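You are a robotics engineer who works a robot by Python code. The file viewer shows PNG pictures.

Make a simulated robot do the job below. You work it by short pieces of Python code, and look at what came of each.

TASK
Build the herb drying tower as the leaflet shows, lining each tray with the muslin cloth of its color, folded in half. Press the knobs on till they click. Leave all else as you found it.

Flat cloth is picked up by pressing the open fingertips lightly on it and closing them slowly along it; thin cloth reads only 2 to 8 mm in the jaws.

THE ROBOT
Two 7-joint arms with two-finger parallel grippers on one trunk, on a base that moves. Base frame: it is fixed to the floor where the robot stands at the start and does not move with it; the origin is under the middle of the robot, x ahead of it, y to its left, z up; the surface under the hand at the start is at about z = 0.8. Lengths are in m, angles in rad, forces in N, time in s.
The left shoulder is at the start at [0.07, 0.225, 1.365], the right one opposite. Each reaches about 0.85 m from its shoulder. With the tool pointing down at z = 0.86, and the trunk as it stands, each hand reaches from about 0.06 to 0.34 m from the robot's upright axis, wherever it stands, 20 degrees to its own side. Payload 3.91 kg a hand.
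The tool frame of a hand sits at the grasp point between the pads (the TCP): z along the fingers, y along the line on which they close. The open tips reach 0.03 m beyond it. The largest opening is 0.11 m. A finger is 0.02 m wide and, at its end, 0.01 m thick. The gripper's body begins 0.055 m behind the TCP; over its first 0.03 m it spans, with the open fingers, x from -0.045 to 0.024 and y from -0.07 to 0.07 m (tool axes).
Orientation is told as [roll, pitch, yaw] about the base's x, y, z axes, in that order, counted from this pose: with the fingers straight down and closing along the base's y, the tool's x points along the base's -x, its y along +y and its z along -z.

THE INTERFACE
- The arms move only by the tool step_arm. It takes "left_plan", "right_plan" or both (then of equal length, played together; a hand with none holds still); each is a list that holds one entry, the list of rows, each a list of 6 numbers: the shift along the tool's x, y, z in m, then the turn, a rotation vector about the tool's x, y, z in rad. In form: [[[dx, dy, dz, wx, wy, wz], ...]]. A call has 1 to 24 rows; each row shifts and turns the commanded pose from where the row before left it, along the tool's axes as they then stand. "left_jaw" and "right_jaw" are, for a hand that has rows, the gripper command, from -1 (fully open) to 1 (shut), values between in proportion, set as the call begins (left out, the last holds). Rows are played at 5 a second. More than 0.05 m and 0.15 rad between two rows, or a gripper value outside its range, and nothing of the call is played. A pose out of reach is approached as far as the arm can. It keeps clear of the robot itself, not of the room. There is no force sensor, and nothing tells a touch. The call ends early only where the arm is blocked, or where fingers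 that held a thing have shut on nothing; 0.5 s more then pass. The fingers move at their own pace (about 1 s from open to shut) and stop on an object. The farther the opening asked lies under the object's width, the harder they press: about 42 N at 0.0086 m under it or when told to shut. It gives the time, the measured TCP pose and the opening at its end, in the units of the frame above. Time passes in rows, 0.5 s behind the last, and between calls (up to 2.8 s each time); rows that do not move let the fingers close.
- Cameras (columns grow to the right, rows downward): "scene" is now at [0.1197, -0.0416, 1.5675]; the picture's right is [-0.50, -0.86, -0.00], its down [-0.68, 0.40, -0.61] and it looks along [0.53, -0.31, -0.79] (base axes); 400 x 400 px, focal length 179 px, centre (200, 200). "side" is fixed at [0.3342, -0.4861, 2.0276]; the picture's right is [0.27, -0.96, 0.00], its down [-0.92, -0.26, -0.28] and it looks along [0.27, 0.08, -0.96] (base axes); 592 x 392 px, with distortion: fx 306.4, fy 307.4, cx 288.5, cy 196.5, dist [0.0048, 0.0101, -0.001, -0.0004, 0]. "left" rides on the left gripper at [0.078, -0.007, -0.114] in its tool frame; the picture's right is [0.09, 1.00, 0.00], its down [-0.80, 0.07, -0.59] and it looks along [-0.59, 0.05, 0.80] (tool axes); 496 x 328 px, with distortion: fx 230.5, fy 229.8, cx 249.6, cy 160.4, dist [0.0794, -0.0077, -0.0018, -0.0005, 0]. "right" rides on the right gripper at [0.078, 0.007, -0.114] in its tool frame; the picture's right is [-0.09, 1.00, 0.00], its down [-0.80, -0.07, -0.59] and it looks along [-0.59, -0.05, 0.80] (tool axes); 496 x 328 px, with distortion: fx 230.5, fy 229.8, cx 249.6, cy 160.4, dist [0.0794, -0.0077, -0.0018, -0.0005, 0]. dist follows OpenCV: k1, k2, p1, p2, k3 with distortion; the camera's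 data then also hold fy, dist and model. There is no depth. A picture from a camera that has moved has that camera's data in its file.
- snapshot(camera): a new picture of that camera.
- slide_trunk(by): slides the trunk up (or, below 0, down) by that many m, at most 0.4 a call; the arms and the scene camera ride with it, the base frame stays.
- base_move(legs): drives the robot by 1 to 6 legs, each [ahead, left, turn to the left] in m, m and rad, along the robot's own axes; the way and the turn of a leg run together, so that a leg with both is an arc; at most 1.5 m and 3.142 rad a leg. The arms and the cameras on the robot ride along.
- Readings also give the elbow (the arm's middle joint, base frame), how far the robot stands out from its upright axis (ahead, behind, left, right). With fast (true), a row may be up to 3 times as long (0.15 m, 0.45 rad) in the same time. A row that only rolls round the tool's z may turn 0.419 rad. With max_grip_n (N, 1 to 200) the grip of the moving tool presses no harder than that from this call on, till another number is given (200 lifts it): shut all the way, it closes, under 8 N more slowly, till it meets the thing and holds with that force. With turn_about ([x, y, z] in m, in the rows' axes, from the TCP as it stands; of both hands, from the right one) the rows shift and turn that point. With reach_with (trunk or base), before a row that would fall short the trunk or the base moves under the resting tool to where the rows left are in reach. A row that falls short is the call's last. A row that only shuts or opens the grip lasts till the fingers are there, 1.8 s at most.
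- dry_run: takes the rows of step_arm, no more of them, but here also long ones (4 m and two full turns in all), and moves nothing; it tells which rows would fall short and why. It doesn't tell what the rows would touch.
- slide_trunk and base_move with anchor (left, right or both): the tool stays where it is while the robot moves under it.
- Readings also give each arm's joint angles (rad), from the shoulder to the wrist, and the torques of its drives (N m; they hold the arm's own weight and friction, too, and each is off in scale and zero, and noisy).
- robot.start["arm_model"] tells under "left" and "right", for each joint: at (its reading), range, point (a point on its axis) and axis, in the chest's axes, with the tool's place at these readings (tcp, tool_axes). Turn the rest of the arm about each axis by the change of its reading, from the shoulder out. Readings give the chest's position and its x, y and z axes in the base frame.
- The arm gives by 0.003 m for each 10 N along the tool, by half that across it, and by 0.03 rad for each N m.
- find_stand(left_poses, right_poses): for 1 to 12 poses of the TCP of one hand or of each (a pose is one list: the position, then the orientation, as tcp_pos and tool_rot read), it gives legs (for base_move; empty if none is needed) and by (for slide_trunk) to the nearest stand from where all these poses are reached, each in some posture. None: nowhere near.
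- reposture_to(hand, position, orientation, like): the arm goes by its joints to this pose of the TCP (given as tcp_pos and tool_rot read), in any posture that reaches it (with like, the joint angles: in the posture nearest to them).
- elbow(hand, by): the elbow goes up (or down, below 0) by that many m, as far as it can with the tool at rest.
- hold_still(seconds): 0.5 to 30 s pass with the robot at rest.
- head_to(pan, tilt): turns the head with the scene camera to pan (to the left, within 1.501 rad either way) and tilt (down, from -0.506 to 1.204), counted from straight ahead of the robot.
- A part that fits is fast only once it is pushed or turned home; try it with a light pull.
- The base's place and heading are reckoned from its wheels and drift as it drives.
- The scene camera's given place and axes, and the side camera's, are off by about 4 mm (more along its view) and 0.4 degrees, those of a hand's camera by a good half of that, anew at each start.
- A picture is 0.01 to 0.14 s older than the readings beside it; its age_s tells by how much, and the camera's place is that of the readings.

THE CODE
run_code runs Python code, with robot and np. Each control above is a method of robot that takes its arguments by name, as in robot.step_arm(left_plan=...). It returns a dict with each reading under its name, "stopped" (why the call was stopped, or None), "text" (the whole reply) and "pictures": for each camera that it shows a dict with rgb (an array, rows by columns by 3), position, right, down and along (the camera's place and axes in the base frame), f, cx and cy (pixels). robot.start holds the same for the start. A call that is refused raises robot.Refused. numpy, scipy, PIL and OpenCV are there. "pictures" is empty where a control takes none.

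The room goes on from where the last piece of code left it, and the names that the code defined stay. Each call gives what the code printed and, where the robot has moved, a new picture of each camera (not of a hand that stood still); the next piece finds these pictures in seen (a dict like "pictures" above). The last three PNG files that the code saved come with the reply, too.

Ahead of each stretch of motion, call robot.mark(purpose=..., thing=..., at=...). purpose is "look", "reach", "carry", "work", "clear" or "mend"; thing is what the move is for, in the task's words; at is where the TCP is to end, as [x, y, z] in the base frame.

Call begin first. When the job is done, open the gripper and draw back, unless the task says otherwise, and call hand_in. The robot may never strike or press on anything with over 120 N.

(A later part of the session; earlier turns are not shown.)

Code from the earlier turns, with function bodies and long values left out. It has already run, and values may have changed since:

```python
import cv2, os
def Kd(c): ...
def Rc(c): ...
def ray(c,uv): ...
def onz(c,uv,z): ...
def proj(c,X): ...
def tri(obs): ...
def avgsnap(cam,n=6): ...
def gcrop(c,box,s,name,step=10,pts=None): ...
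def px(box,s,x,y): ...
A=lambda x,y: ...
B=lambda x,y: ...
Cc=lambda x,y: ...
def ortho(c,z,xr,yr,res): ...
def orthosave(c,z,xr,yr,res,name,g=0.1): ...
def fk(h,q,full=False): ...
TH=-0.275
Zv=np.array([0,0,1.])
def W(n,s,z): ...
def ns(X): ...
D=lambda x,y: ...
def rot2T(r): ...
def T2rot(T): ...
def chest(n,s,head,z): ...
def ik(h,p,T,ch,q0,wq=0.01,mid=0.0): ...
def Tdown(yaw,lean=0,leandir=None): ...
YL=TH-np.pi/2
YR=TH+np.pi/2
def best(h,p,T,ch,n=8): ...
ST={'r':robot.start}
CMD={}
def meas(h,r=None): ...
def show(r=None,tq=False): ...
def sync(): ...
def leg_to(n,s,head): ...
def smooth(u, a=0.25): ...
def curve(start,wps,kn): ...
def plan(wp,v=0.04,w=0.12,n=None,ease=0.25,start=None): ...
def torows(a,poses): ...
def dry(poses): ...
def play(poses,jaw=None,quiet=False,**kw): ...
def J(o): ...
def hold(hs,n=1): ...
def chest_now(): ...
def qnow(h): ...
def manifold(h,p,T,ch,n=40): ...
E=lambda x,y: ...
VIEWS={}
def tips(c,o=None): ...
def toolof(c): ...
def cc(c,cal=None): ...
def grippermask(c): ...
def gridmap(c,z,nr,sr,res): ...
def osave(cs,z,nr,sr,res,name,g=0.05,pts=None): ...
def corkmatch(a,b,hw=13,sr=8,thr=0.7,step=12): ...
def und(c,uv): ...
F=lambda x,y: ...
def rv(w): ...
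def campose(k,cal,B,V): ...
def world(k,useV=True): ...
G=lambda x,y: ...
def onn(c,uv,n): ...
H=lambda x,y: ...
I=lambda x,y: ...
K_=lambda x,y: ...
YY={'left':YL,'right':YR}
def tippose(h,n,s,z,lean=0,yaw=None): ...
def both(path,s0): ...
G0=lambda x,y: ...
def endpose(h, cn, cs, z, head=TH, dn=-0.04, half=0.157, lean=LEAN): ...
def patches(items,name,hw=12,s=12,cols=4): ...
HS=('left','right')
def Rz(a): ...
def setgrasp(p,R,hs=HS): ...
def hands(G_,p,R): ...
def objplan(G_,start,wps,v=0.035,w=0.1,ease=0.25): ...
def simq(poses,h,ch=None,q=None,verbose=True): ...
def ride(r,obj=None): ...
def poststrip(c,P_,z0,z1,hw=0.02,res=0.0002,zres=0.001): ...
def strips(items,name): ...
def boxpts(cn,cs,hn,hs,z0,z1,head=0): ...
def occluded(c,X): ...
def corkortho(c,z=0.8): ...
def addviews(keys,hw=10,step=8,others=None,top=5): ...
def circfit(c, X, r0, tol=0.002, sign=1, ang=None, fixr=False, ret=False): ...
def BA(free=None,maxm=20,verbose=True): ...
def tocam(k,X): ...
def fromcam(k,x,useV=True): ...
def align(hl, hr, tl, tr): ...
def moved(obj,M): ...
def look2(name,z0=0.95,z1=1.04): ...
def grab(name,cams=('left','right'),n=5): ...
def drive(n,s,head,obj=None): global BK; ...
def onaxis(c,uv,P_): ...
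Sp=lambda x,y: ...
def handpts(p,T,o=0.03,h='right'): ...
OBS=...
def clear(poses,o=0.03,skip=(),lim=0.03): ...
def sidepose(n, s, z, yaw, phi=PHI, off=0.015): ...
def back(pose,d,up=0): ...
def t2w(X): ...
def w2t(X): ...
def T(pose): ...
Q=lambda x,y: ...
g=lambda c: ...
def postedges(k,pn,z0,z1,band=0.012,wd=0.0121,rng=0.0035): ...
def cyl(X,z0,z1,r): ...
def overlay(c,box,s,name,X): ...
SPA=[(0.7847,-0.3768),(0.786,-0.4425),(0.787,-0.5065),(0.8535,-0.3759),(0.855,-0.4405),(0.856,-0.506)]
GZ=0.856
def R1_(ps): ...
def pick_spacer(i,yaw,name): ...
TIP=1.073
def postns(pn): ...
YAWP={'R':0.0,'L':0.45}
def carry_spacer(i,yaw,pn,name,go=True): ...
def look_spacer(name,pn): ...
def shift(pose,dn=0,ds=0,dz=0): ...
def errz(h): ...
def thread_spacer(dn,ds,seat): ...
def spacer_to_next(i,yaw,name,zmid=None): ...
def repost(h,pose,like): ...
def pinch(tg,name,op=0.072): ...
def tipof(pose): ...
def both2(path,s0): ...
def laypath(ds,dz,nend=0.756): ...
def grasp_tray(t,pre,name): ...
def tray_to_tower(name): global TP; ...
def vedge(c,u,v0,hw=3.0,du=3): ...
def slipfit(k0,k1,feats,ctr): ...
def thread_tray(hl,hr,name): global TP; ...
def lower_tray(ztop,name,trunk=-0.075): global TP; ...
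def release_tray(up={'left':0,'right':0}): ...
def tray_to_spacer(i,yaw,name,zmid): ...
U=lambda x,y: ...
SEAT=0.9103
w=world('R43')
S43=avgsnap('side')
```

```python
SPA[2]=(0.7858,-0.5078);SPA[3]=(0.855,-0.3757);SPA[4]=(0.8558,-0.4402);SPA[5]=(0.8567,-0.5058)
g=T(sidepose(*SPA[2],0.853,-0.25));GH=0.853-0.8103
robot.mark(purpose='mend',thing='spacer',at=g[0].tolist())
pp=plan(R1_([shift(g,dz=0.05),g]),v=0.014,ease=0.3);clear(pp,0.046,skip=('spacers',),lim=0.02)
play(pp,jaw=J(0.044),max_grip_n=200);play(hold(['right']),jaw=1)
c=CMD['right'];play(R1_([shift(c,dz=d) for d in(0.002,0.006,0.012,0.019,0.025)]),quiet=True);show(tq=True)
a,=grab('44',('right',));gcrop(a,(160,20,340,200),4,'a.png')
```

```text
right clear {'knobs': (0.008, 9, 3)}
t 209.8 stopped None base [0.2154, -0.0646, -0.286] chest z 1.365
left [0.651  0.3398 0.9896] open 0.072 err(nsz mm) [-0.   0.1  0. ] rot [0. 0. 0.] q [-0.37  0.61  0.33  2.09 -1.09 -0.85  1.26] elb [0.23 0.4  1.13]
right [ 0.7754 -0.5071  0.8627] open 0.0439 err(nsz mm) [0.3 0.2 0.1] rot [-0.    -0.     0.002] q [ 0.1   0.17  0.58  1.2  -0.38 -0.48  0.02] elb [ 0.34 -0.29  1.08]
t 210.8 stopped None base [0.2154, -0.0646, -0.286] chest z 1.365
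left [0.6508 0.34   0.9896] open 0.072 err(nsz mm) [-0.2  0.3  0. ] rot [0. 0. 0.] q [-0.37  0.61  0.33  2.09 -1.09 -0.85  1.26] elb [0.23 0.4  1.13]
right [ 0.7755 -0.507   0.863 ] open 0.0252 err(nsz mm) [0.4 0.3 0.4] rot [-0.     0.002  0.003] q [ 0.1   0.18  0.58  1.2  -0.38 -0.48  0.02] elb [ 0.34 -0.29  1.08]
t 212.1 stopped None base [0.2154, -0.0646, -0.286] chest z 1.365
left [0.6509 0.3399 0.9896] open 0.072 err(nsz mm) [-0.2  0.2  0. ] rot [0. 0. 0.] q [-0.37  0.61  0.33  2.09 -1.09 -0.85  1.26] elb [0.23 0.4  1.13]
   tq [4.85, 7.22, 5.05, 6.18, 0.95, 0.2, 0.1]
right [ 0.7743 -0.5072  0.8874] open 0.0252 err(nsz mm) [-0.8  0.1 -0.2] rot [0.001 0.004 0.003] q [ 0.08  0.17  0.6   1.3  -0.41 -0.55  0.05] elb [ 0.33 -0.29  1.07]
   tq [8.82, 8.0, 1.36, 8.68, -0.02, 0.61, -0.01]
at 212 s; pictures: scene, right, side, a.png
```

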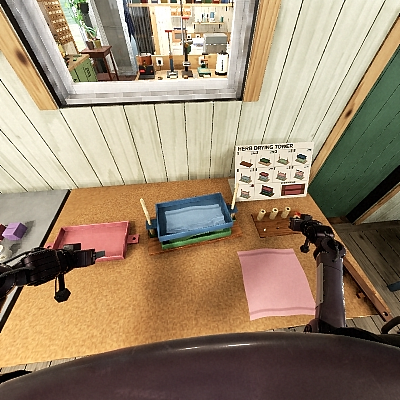

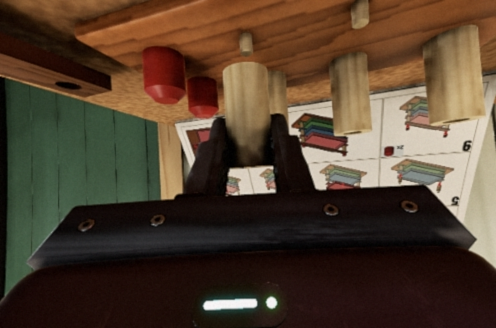

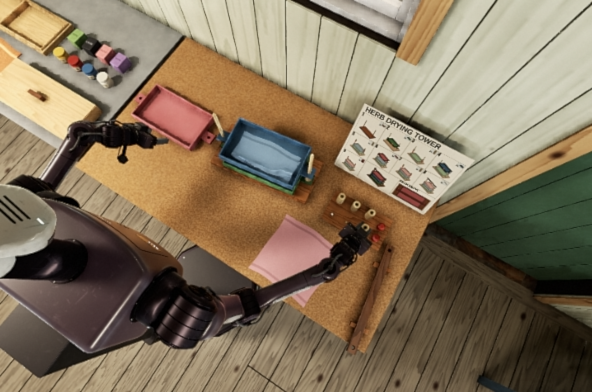

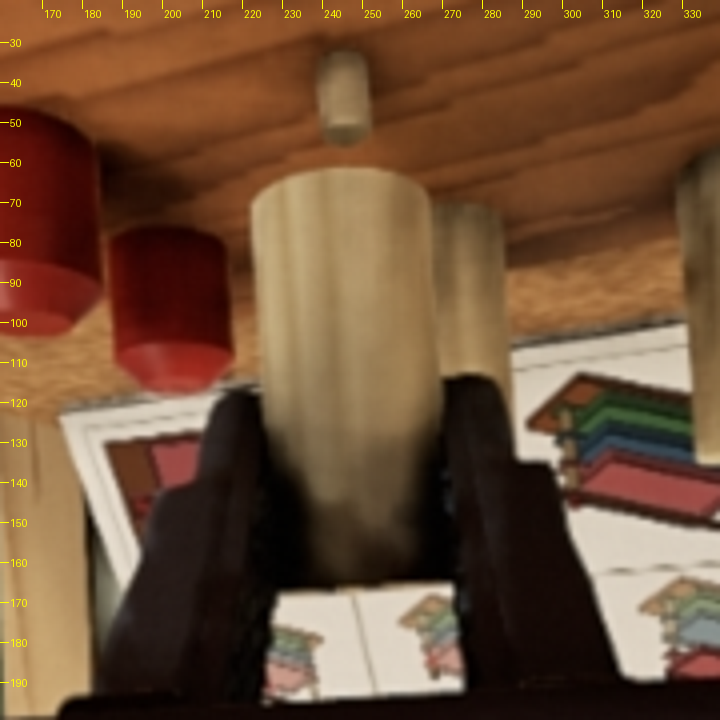

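```python
carry_spacer(2,-0.25,'R','45')
```

```text
15 rows: every row is in reach
right clear {}
t 215.5 stopped None base [0.2154, -0.0646, -0.286] chest z 1.365
left [0.651  0.3406 0.9894] open 0.072 err(nsz mm) [-0.   0.8 -0.2] rot [-0.002  0.    -0.001] q [-0.37  0.61  0.33  2.1  -1.09 -0.85  1.26] elb [0.23 0.4  1.13]
right [ 0.8488 -0.2208  1.1434] open 0.0252 err(nsz mm) [-0.3  0.6  0.1] rot [-0.001 -0.001  0.002] q [ 0.28  0.14 -0.03  1.9  -0.35 -1.27  0.43] elb [ 0.39 -0.27  1.08]
axis off mm [-0.2404  0.6372] bottom 1.0911543177883076
at 215 s; pictures: scene, right, side, a.png
```

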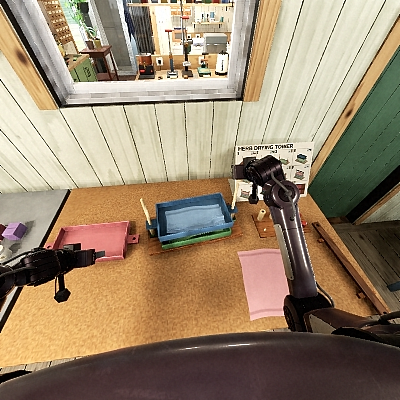

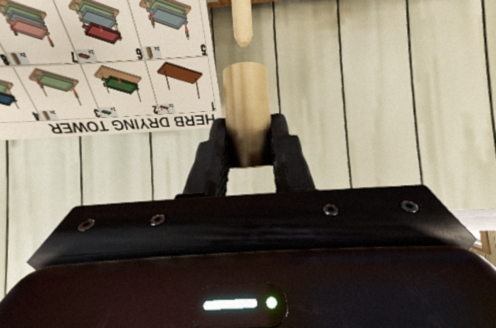

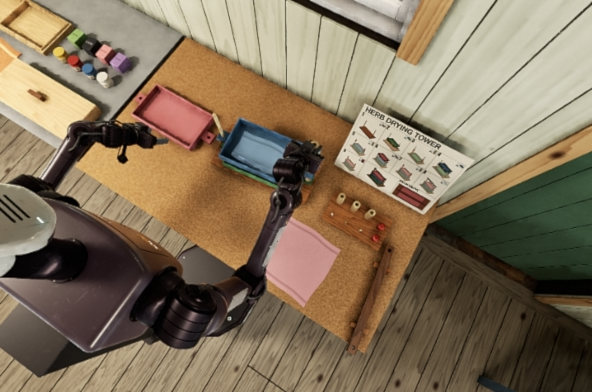

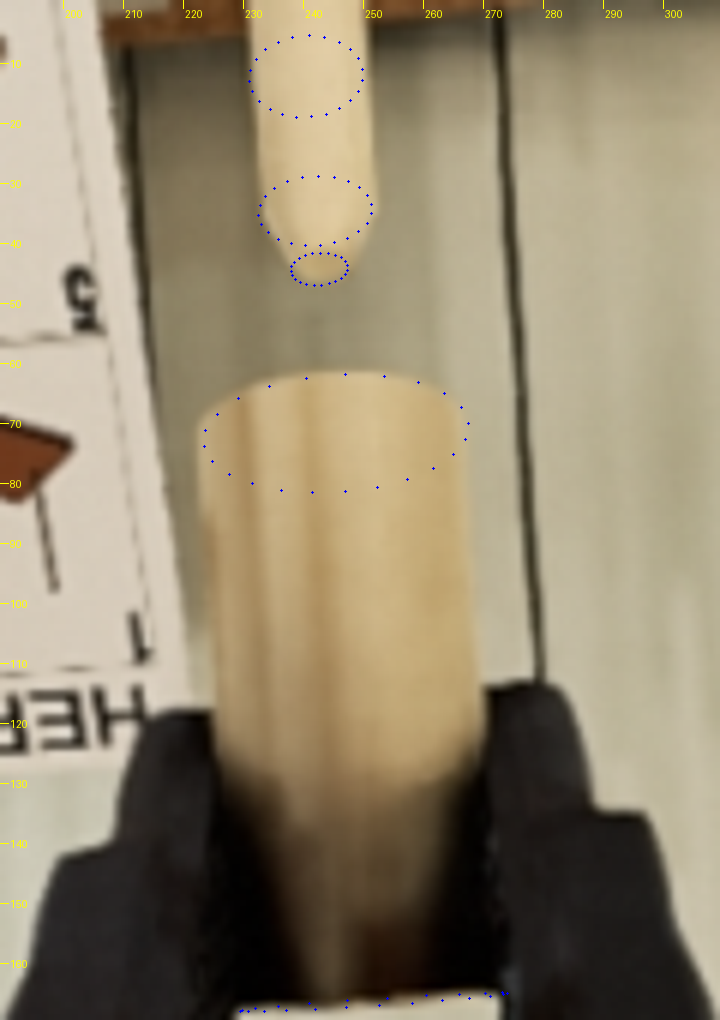

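```python
ok=thread_spacer(0.0,-0.0002,0.9108);look_spacer('46','R');os.replace('a.png','c.png')
GH=GZ-0.8103
def spacer_to_next(i,yaw,name):
    c=CMD['right'];g=T(sidepose(*SPA[i],GZ,yaw));a=back(c,0.05,0.004)
    wps=[a,back(g,0.075,0.012),back(g,0.025),g]
    pp=plan(R1_(wps),v=0.028,ease=0.22);r=dry(pp);clear(pp,0.044,skip=('spacers',),lim=0.02)
    if 'every row' not in r['text']: return
    robot.mark(purpose='clear',thing='spacer',at=a[0].tolist())
    play(hold(['right']),jaw=J(0.042),quiet=True)
    robot.mark(purpose='reach',thing='spacer',at=g[0].tolist())
    play(pp,quiet=True);play(hold(['right']),jaw=1,quiet=True);show()
    c,=grab(name,('right',));w=world('R'+name)
    overlay(w,(180,40,320,200),5,'b.png',cyl(W(*SPA[i],0),0.8103,0.8703,0.014))
    return abs(ST['r']['right_opening']-0.026)<0.002
def carry_spacer(i,yaw,pn,name,go=True):
    n,s=postns(pn);zh=TIP+0.018+GH;y1=YAWP[pn]
    wps=[sidepose(*SPA[i],GZ+0.07,yaw)]
    if pn=='R': wps+=[sidepose(0.82,(SPA[i][1]+s)/2-0.03,1.08,(yaw+y1)/2),sidepose(n-0.012,s-0.02,zh+0.004,y1),sidepose(n,s,zh,y1)]
    else: wps+=[sidepose(0.785,-0.33,1.08,yaw+0.1),sidepose(0.765,-0.12,zh+0.008,0.15),sidepose(n-0.02,s-0.04,zh+0.008,y1-0.03),sidepose(n,s,zh,y1)]
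    pp=plan(R1_([T(x) for x in wps]),v=0.038,ease=0.3);r=dry(pp);clear(pp,0.027,skip=('spacers',),lim=0.03)
    if 'every row' in r['text'] and go:
        robot.mark(purpose='carry',thing='spacer',at=T(sidepose(n,s,SEAT+GH,y1))[0].tolist())
        r=play(pp)
        if r['stopped']: sync()
        look_spacer(name,pn)
if ok and spacer_to_next(3,-0.12,'47'): carry_spacer(3,-0.12,'L','48')
```

```text
threaded: err [ 0.1  0.7 -0.1]
t 219.1 stopped None base [0.2154, -0.0646, -0.286] chest z 1.365
left [0.6509 0.3405 0.9894] open 0.072 err(nsz mm) [-0.1  0.8 -0.2] rot [-0.002  0.    -0.001] q [-0.37  0.61  0.33  2.1  -1.09 -0.85  1.26] elb [0.23 0.4  1.13]
   tq [4.69, 7.14, 5.36, 5.99, 0.99, 0.2, 0.09]
right [ 0.849  -0.2214  0.9632] open 0.0252 err(nsz mm) [0.  0.3 0.8] rot [-0.    -0.001  0.002] q [ 0.13  0.29 -0.26  1.58 -0.04 -0.78  0.41] elb [ 0.35 -0.31  1.08]
   tq [10.26, 1.83, 2.81, 8.02, 0.65, 0.6, -0.11]
axis off mm [0.0182 0.1051] bottom 0.9109542986969114
14 rows: every row is in reach
right clear {'postR': (0.014, 0, 20), 'tower': (0.007, 0, 19)}
t 224.3 stopped None base [0.2154, -0.0646, -0.286] chest z 1.3652
left [0.651  0.3401 0.9895] open 0.072 err(nsz mm) [ 0.   0.3 -0.1] rot [0. 0. 0.] q [-0.37  0.61  0.33  2.1  -1.09 -0.85  1.26] elb [0.23 0.4  1.13]
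right [ 0.8436 -0.3766  0.8655] open 0.0265 err(nsz mm) [-0.3  0.  -0.1] rot [-0.003  0.     0.003] q [ 0.14  0.36 -0.06  1.2  -0.16 -0.44  0.43] elb [ 0.35 -0.33  1.09]
29 rows: every row is in reach
right clear {}
t 231.1 stopped None base [0.2154, -0.0646, -0.286] chest z 1.3649
left [0.651  0.3407 0.9893] open 0.072 err(nsz mm) [-0.1  0.9 -0.3] rot [-0.002  0.    -0.001] q [-0.37  0.61  0.33  2.1  -1.09 -0.85  1.27] elb [0.23 0.4  1.13]
right [0.8034 0.1524 1.1468] open 0.0265 err(nsz mm) [-0.1  0.8  0.5] rot [ 0.    -0.001 -0.005] q [ 0.81  0.01 -0.94  1.53 -0.52 -1.18  1.16] elb [ 0.52 -0.22  1.17]
axis off mm [-0.0525  0.8018] bottom 1.0915542986969116
at 231 s; pictures: scene, right, side, c.png, b.png, a.png
```

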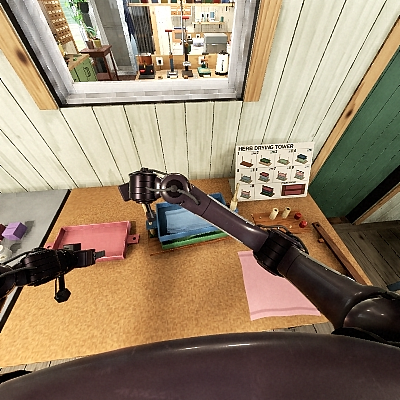

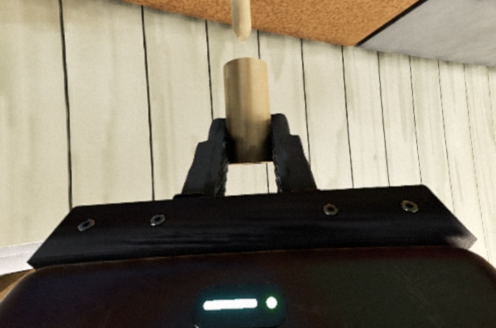

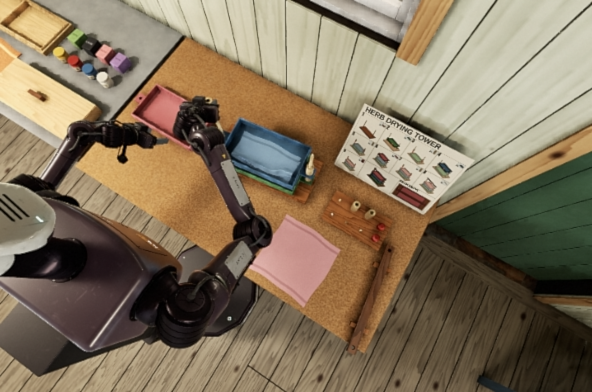

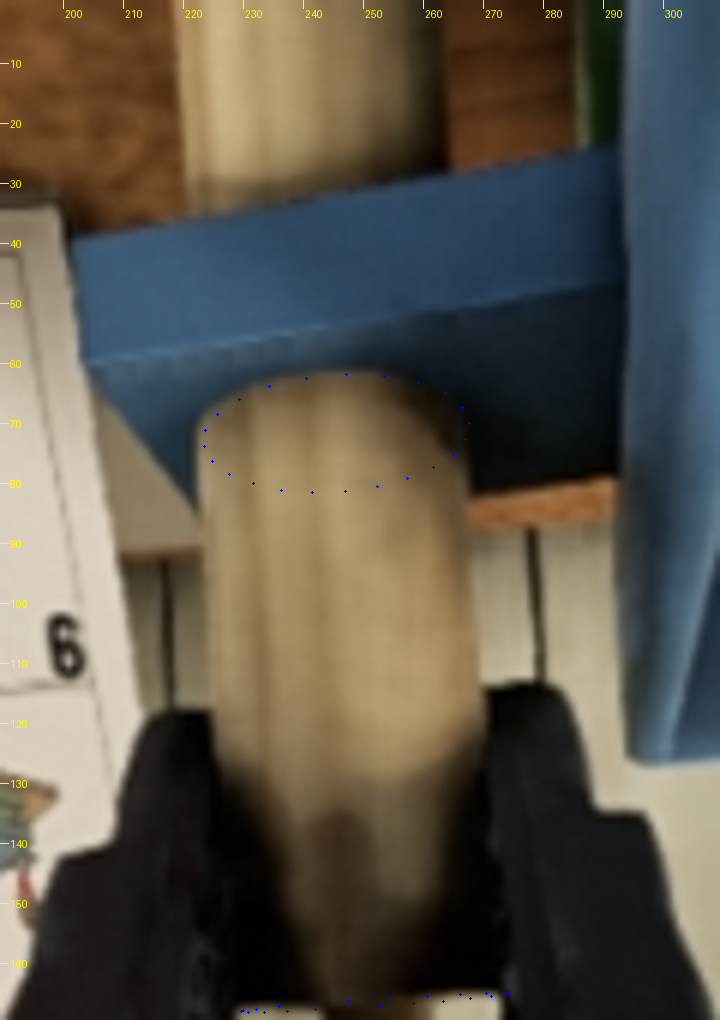

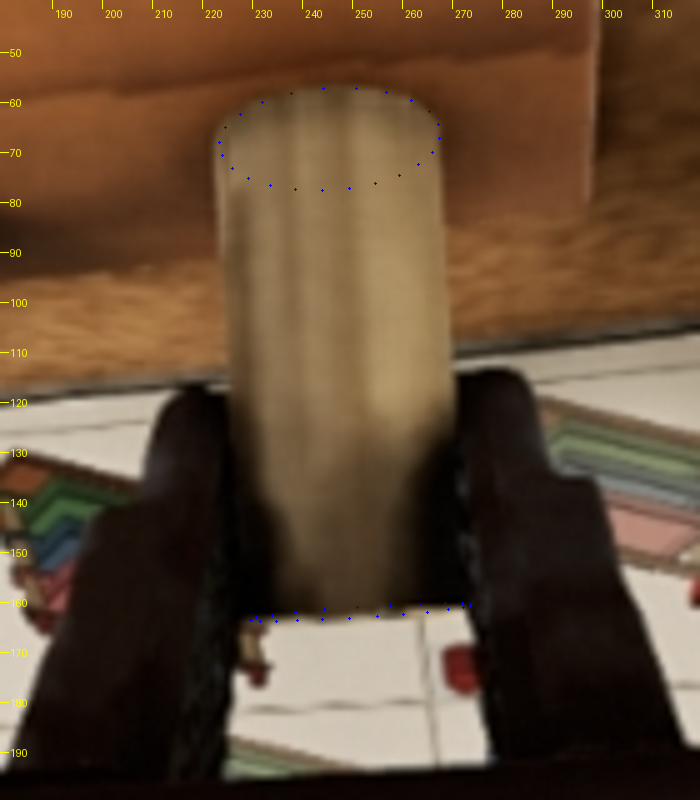

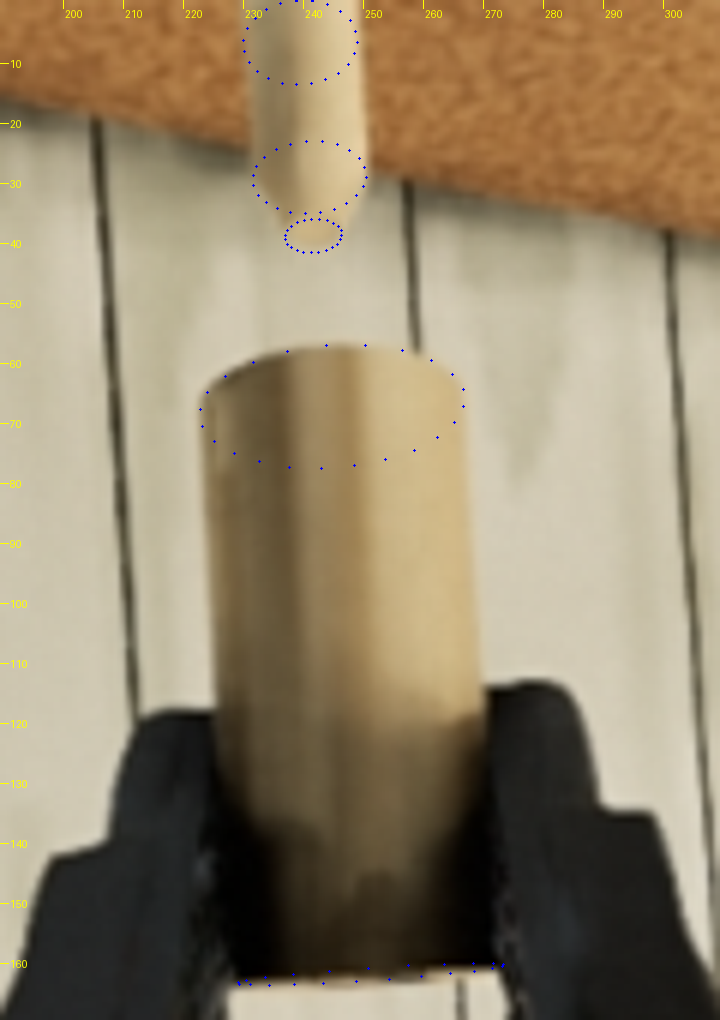

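```python
ok=thread_spacer(0.0,-0.0004,0.9108);look_spacer('49','L')
OBS['spL']=(0.814,0.159,0.014,0.014,0.8,0.971,0);OBS['spR']=(0.8603,-0.219,0.014,0.014,0.8,0.971,0);OBS['spacers']=(0.856,-0.473,0.014,0.047,0.8,0.871,0)
a=back(CMD['right'],0.055)
wp={'right':[a,(W(0.66,0.02,0.99),Tdown(TH+1.0,0.45,Rz(TH+0.4)[:,0])),(W(0.56,-0.135,0.93),Tdown(YR))]}
pp=plan(wp,v=0.035);r=dry(pp);clear(pp,0.072)
print(ns(onz(world('R1'),[(193,147),(39,152)],0.802)),ns(onz(world('R0'),[(315,59),(111,0)],0.802)))
```

```text
threaded: err [0.  0.5 0.3]
t 234.8 stopped None base [0.2154, -0.0646, -0.286] chest z 1.3652
left [0.6509 0.3409 0.9893] open 0.072 err(nsz mm) [-0.1  1.1 -0.3] rot [-0.002  0.    -0.001] q [-0.37  0.61  0.33  2.1  -1.09 -0.85  1.26] elb [0.23 0.4  1.13]
   tq [4.75, 7.1, 5.43, 5.94, 0.96, 0.2, 0.08]
right [0.8037 0.152  0.9654] open 0.0265 err(nsz mm) [0.2 0.8 0.4] rot [-0.001 -0.001 -0.006] q [ 0.81  0.07 -1.4   1.23 -0.07 -0.82  1.15] elb [ 0.51 -0.23  1.16]
   tq [14.11, -4.98, 5.99, 5.71, 1.05, 0.19, -0.05]
axis off mm [0.2883 0.3475] bottom 0.9101543177883077
18 rows: every row is in reach
right clear {'postL': (0.022, 0, 41), 'tower': (0.008, 0, 2), 'spL': (0.016, 1, 18)}
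[[ 0.6921 -0.2175  0.802 ]
 [ 0.6779 -0.476   0.802 ]] [[ 0.4311 -0.2006  0.802 ]
 [ 0.4174 -0.4591  0.802 ]]
at 235 s; pictures: scene, right, side, a.png
```

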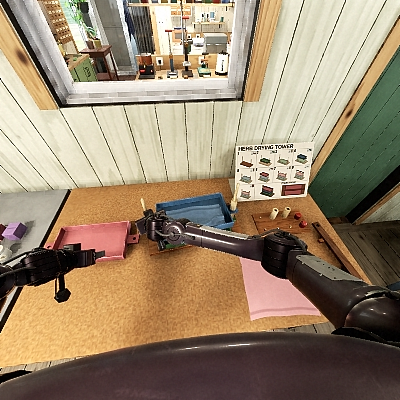

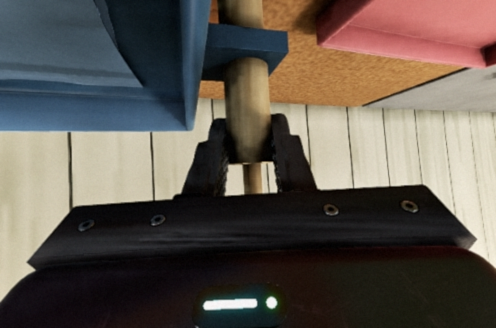

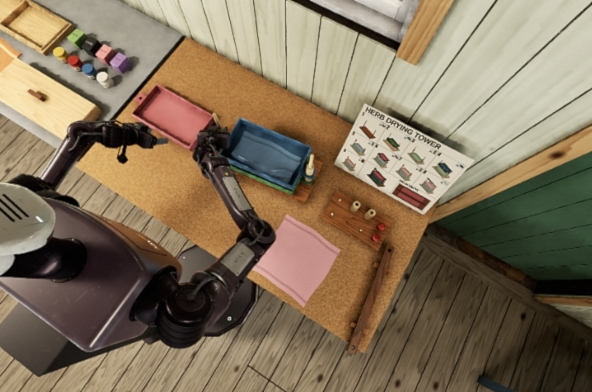

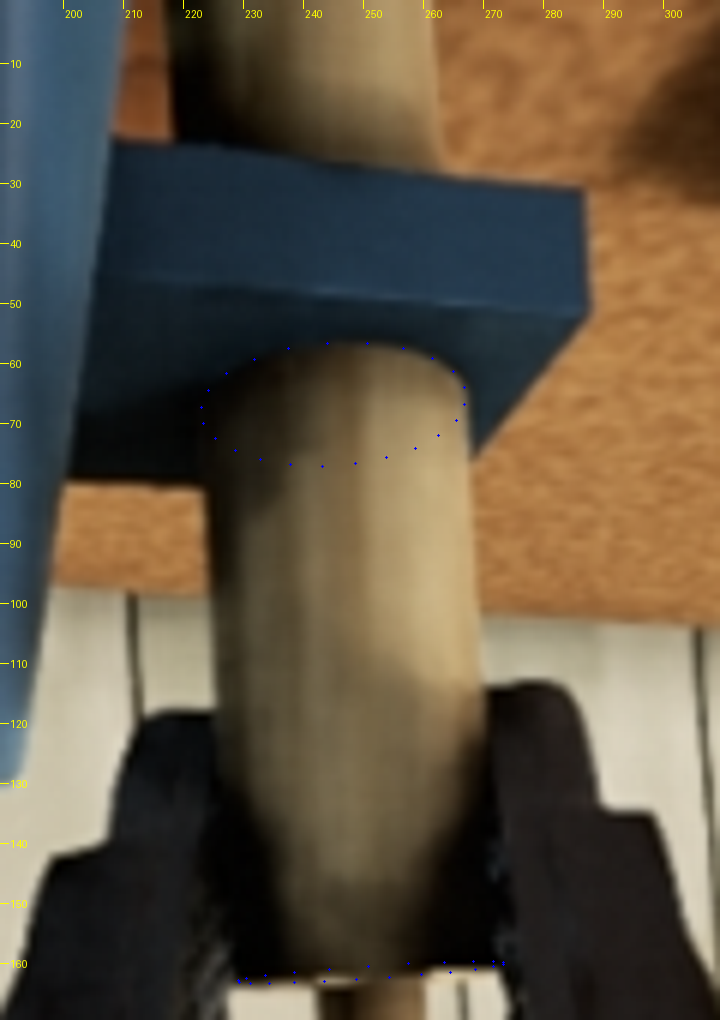

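```python
def jointpath(h,pose,like):
    ch=chest_now();q1=ik(h,*pose,ch,np.array(like),0.01)[0];q0=qnow(h);out=[]
    for u in np.linspace(0,1,15):
        P_,T_=fk(h,q0+(q1-q0)*u);out.append((ch[0]+ch[1]@P_,ch[1]@T_))
    print(q1.round(2));print(np.array([ns(p) for p,_ in out[::2]]).round(3));clear({h:out},0.072,lim=0.08);return q1
lp=(W(0.56,0.058,0.93),Tdown(YL-0.011));like=[-0.17,0.15,-0.59,1.97,0.13,-1.75,-1.1]
jointpath('left',lp,like);
```

```text
[-0.16  0.15 -0.6   1.98  0.13 -1.78 -1.09]
[[0.648 0.343 0.99 ]
 [0.657 0.315 0.971]
 [0.659 0.282 0.954]
 [0.654 0.245 0.939]
 [0.641 0.203 0.928]
 [0.62  0.157 0.922]
 [0.593 0.108 0.922]
 [0.56  0.058 0.93 ]]
left clear {'tower': (0.071, 11, 21)}
at 235 s; pictures: none, as the robot has not moved
```

```python
robot.mark(purpose='clear',thing='spacer',at=a[0].tolist())
play(hold(['right']),jaw=J(0.044),quiet=True)
robot.mark(purpose='reach',thing='pink muslin cloth',at=W(0.552,-0.434,0.83).tolist())
wp['right'][-1]=(W(0.558,-0.134,0.93),Tdown(YR-0.011))
pp=plan(wp,v=0.035);play({'right':pp['right'][:5]},quiet=True);play({'right':pp['right'][5:]},jaw=J(0.056),quiet=True)
robot.mark(purpose='reach',thing='pink muslin cloth',at=W(0.563,-0.242,0.83).tolist())
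repost('left',lp,like)
drive(0.2244,-0.2876,TH-0.058)
grab('50');addviews(['L50','R50']);BA()
osave([world('L50'),world('R50')],0.802,(0.39,0.73),(-0.51,-0.17),0.0005,'a.png')
```

```text
t 245.3 stopped None base [0.2154, -0.0646, -0.286] chest z 1.3651
left [0.5597 0.0583 0.9304] open 0.072 err(nsz mm) [-0.3  0.3  0.4] rot [-0.002  0.001 -0.002] q [-0.18  0.14 -0.58  2.    0.12 -1.77 -1.09] elb [0.26 0.26 1.07]
right [ 0.5574 -0.1341  0.9302] open 0.0554 err(nsz mm) [-0.6 -0.1  0.2] rot [ 0.002  0.001 -0.004] q [-0.33 -0.01 -0.2   2.08 -0.38 -1.76 -1.01] elb [ 0.21 -0.22  1.08]
t 247.9 stopped None base [0.1367, -0.3379, -0.339] chest z 1.3657
left [ 0.5611 -0.2465  0.9304] open 0.072 err(nsz mm) [ 0.4 -2.9 -0.2] rot [ 0.002 -0.    -0.001] q [-0.16  0.14 -0.6   1.99  0.12 -1.78 -1.08] elb [ 0.28 -0.04  1.07]
right [ 0.5478 -0.438   0.9308] open 0.0554 err(nsz mm) [-0.4 -2.8 -0.6] rot [ 0.007  0.    -0.003] q [-0.34 -0.02 -0.18  2.08 -0.38 -1.76 -1.02] elb [ 0.2  -0.51  1.08]
{('R1', 'L50'): 66, ('L0', 'L50'): 30, ('R0', 'L50'): 23, ('R1', 'R50'): 30}
rms [0.44, 0.08, 0.57, 0.52, 0.45] zt 0.8003 gap 0.0013
CAL [-0.0016 -0.0009  0.0013 -0.0039 -0.0005  0.0025] [ 0.0002 -0.0007  0.0044 -0.0005  0.0016 -0.0007]
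B {(0.1367, -0.3379, -0.339): array([0.0022, 0.0037, 0.0003])}
posts [0.814  0.1589 0.    ] [ 0.8604 -0.2192  0.    ] dist 0.3809 [0.0004 0.0003 0.0005 0.0005]
f0 [ 0.8532 -0.3762  0.8705] sd [0.001  0.0009 0.0009]
at 248 s; pictures: scene, right, left, side, a.png
```

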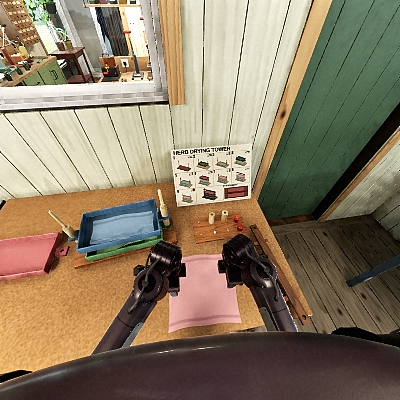

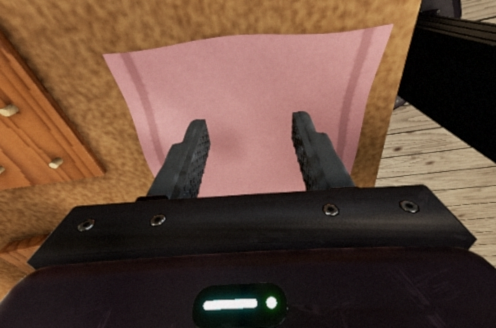

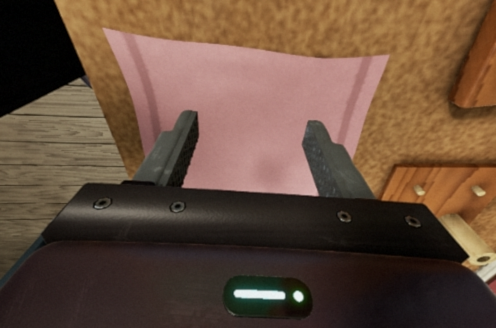

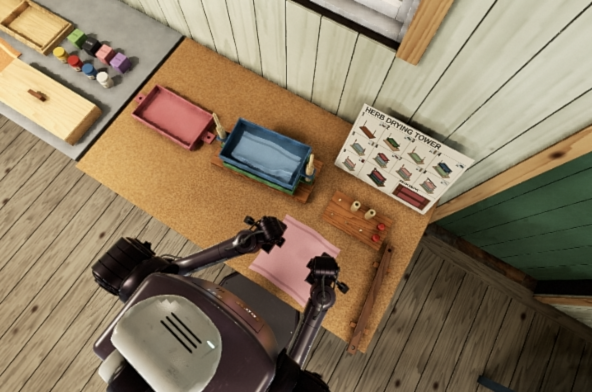

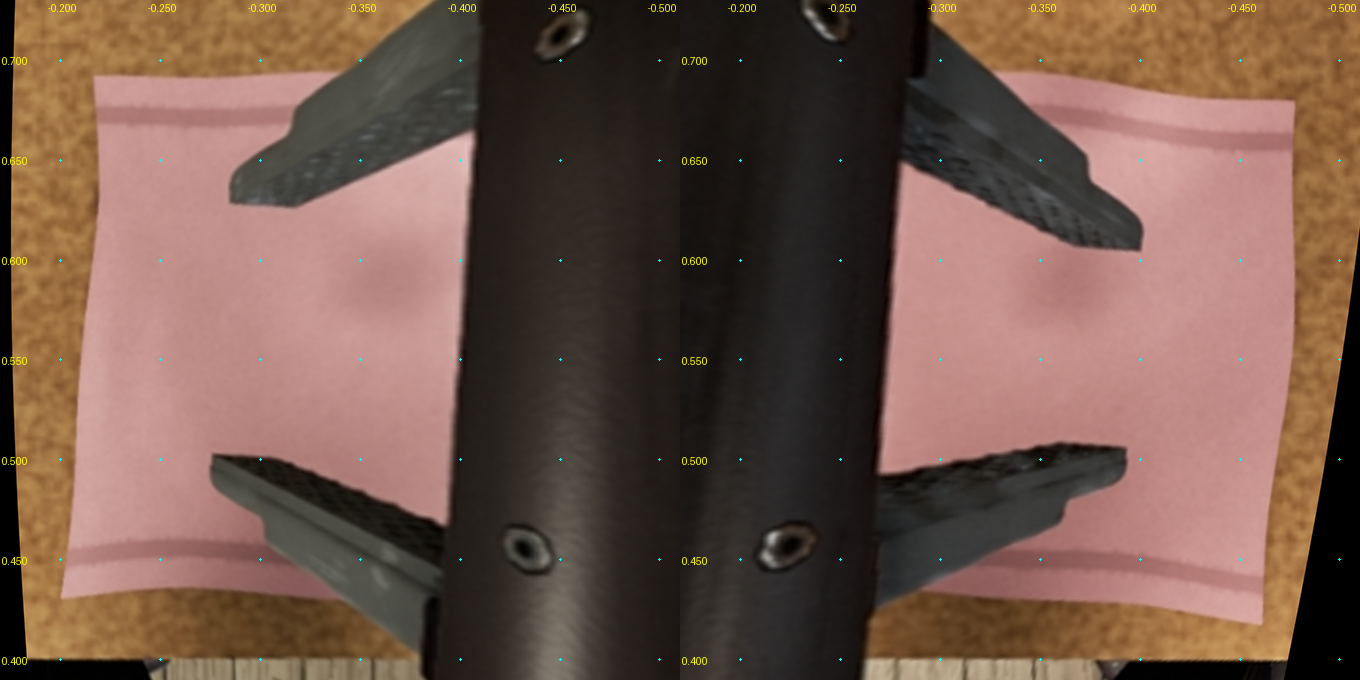

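```python
def pinch(tg,name,op,dy=0,z=0.8297):
    wp={h:[T((W(*tg[h],0.86),Tdown(YY[h]+dy))),T((W(*tg[h],z),Tdown(YY[h]+dy)))] for h in HS}
    pp=plan(wp,v=0.018,ease=0.35);r=dry(pp)
    if 'every row' not in r['text']: return
    play(pp,jaw=J(op))
    robot.mark(purpose='work',thing='pink muslin cloth',at=wp['left'][1][0].tolist())
    play(hold(HS,18),jaw=1,max_grip_n=7.9)
    a,b=grab(name);gcrop(a,(0,20,496,220),2.5,'a.png',step=20);gcrop(b,(0,20,496,220),2.5,'b.png',step=20)
robot.mark(purpose='reach',thing='pink muslin cloth',at=W(0.562,-0.245,0.83).tolist())
tg={'left':(0.562,-0.245),'right':(0.5508,-0.4365)}
pinch(tg,'51',0.056,-0.06)
```

```text
9 rows: every row is in reach
t 250.0 stopped None base [0.1366, -0.3379, -0.339] chest z 1.366
left [ 0.5606 -0.2519  0.8312] open 0.0559 err(nsz mm) [-0.3 -2.7  1.5] rot [ 0.004 -0.004  0.003] q [-0.17  0.12 -0.59  1.7   0.11 -1.5  -1.07] elb [ 0.27 -0.04  1.07]
right [ 0.5487 -0.4435  0.8315] open 0.0552 err(nsz mm) [-0.9 -2.8  1.8] rot [ 0.004 -0.004  0.   ] q [-0.3   0.1  -0.23  1.79 -0.37 -1.47 -0.96] elb [ 0.21 -0.54  1.07]
t 258.6 stopped None base [0.1367, -0.3379, -0.339] chest z 1.3657
left [ 0.5599 -0.2525  0.8312] open 0.0019 err(nsz mm) [-1.  -3.3  1.5] rot [ 0.004 -0.001 -0.003] q [-0.17  0.12 -0.59  1.7   0.1  -1.5  -1.07] elb [ 0.27 -0.04  1.07]
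right [ 0.5489 -0.4426  0.8315] open 0.0025 err(nsz mm) [-0.7 -1.9  1.8] rot [0.01  0.001 0.001] q [-0.3   0.09 -0.22  1.79 -0.38 -1.47 -0.96] elb [ 0.21 -0.54  1.07]
at 259 s; pictures: scene, right, left, side, a.png, b.png
```

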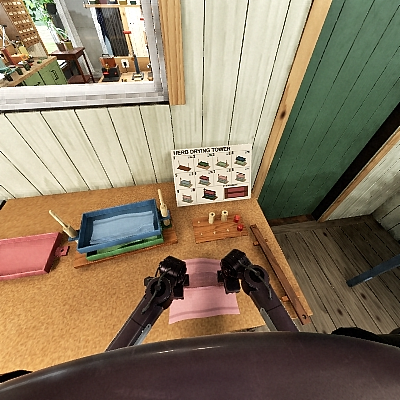

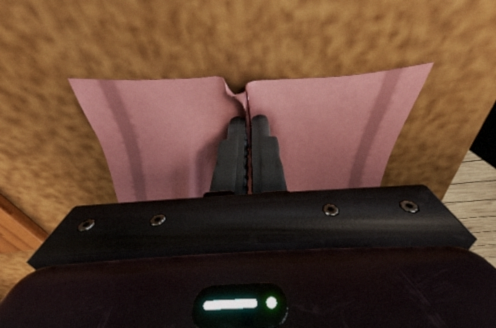

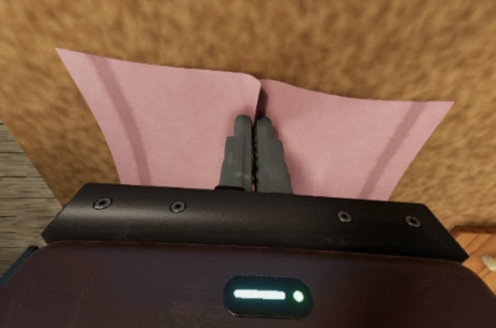

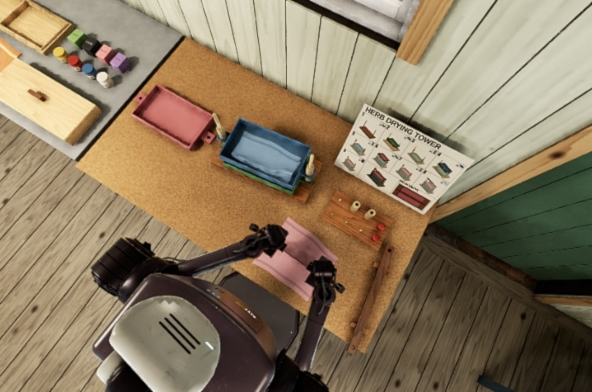

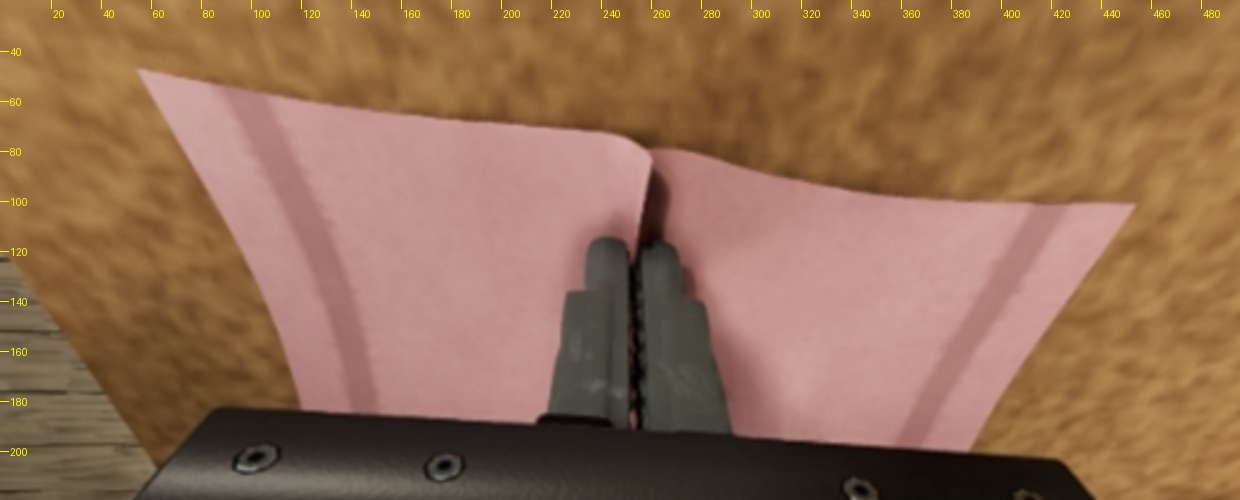

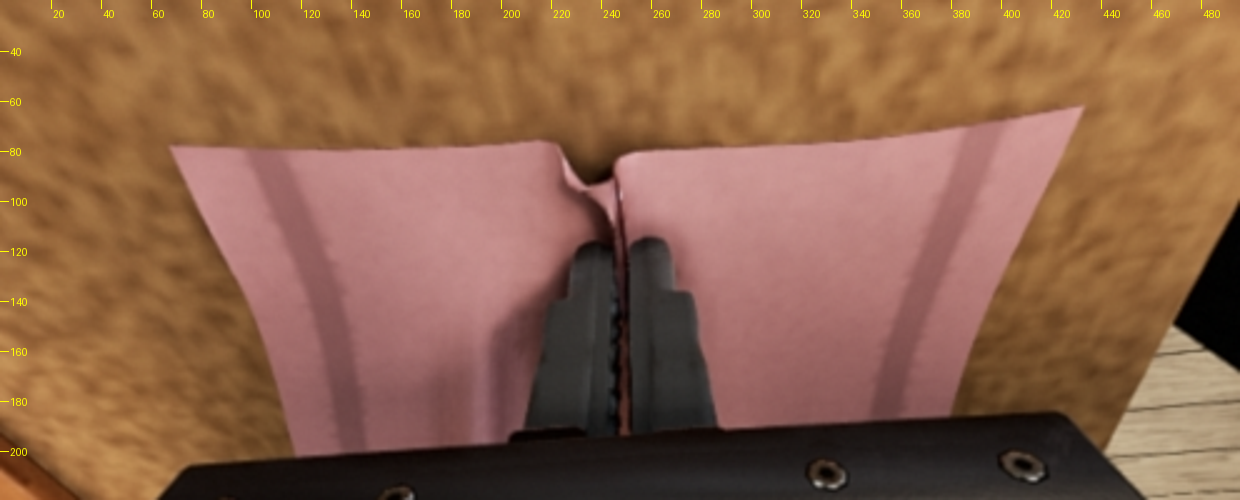

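```python
def flaps(k,uvs):
    c=world(k);p,T_=toolof(VIEWS[k]);tp=t2w(p+0.03*T_[:,2]);X=onz(c,uvs,0.802);print(k,ns(X),'in tool x,y',((X-tp)@T_)[:,:2].round(4))
flaps('L51',[(54,46.5),(453.5,101)]);flaps('R51',[(67,77),(433,61.5)])
C51,=grab('51',('scene',));osave([C51],0.802,(0.39,0.73),(-0.51,-0.17),0.0005,'a.png')
```

```text
L51 [[ 0.4542 -0.2018  0.802 ]
 [ 0.6852 -0.2276  0.802 ]] in tool x,y [[ 0.0393 -0.11  ]
 [ 0.0287  0.1221]]
R51 [[ 0.6467 -0.4853  0.802 ]
 [ 0.4435 -0.4638  0.802 ]] in tool x,y [[ 0.0414 -0.0998]
 [ 0.0315  0.1043]]
at 259 s; pictures: a.png
```

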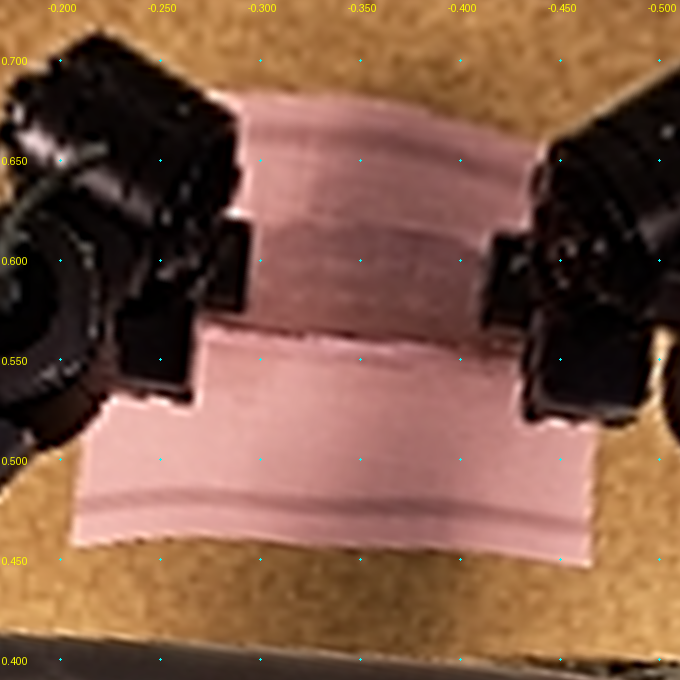

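```python
def rel(n,s,z,lean,h,dy):
    # tip pose given in the robot's own frame (ahead,left)
    x,y,hd=ST['r']['robot x, y, heading'];R=Rz(hd);T_=Tdown(hd+dy+(-np.pi/2 if h=='left' else np.pi/2),lean,R[:,0]);return (np.array([x,y,0])+R@[n,s,z]-0.03*T_[:,2],T_)
x,y,hd=ST['r']['robot x, y, heading']
cur={h:Rz(-hd)@(CMD[h][0]-[x,y,0]) for h in HS};print(cur)
sep=np.linalg.norm(cur['left']-cur['right']);mid=(cur['left']+cur['right'])/2
wp={h:[rel(cur[h][0],cur[h][1],0.86,0,h,0.004),rel(mid[0]+0.012,mid[1]+0.012+sg*sep/2,0.93,0.12,h,0),rel(mid[0]+0.04,mid[1]+0.04+sg*sep/2,0.975,0.28,h,0)] for h,sg in(('left',1),('right',-1))}
robot.mark(purpose='carry',thing='pink muslin cloth',at=tippose('left',0.757,0.54,0.817,0.3)[0].tolist())
pp=plan(wp,v=0.035);r=dry(pp)
if 'every row' in r['text']:
    play(pp,jaw=1,max_grip_n=15)
    if min(ST['r']['left_opening'],ST['r']['right_opening'])>0.001:
        drive(0.215,0.315,TH)
        a,b=grab('52');gcrop(a,(0,0,496,220),2.5,'a.png',step=20);gcrop(b,(0,0,496,220),2.5,'b.png',step=20)
```

```text
{'left': array([0.3344, 0.0604, 0.8297]), 'right': array([ 0.3354, -0.1314,  0.8297])}
8 rows: every row is in reach
t 261.5 stopped None base [0.1367, -0.3379, -0.339] chest z 1.3659
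left [ 0.5957 -0.2156  1.0034] open 0.0019 err(nsz mm) [ 0.1 -4.3 -0.4] rot [ 0.005  0.002 -0.001] q [-0.12  0.33 -0.61  2.23  0.12 -1.72 -1.01] elb [0.29 0.02 1.08]
right [ 0.5829 -0.4067  1.0022] open 0.0023 err(nsz mm) [-0.4 -3.9 -1.6] rot [ 0.003 -0.    -0.003] q [-0.24  0.15 -0.37  2.23 -0.4  -1.7  -0.76] elb [ 0.22 -0.55  1.07]
t 265.4 stopped None base [0.2864, 0.2503, -0.269] chest z 1.3653
left [0.5796 0.4153 1.0028] open 0.0019 err(nsz mm) [-0.2 -1.  -0.6] rot [ 0.001  0.003 -0.002] q [-0.14  0.33 -0.6   2.23  0.12 -1.71 -1.02] elb [0.26 0.63 1.08]
right [0.58   0.224  1.0015] open 0.0023 err(nsz mm) [-0.3 -0.5 -0.9] rot [ 0.002 -0.    -0.005] q [-0.23  0.16 -0.39  2.23 -0.4  -1.71 -0.75] elb [0.23 0.05 1.07]
at 266 s; pictures: scene, right, left, side, a.png, b.png
```

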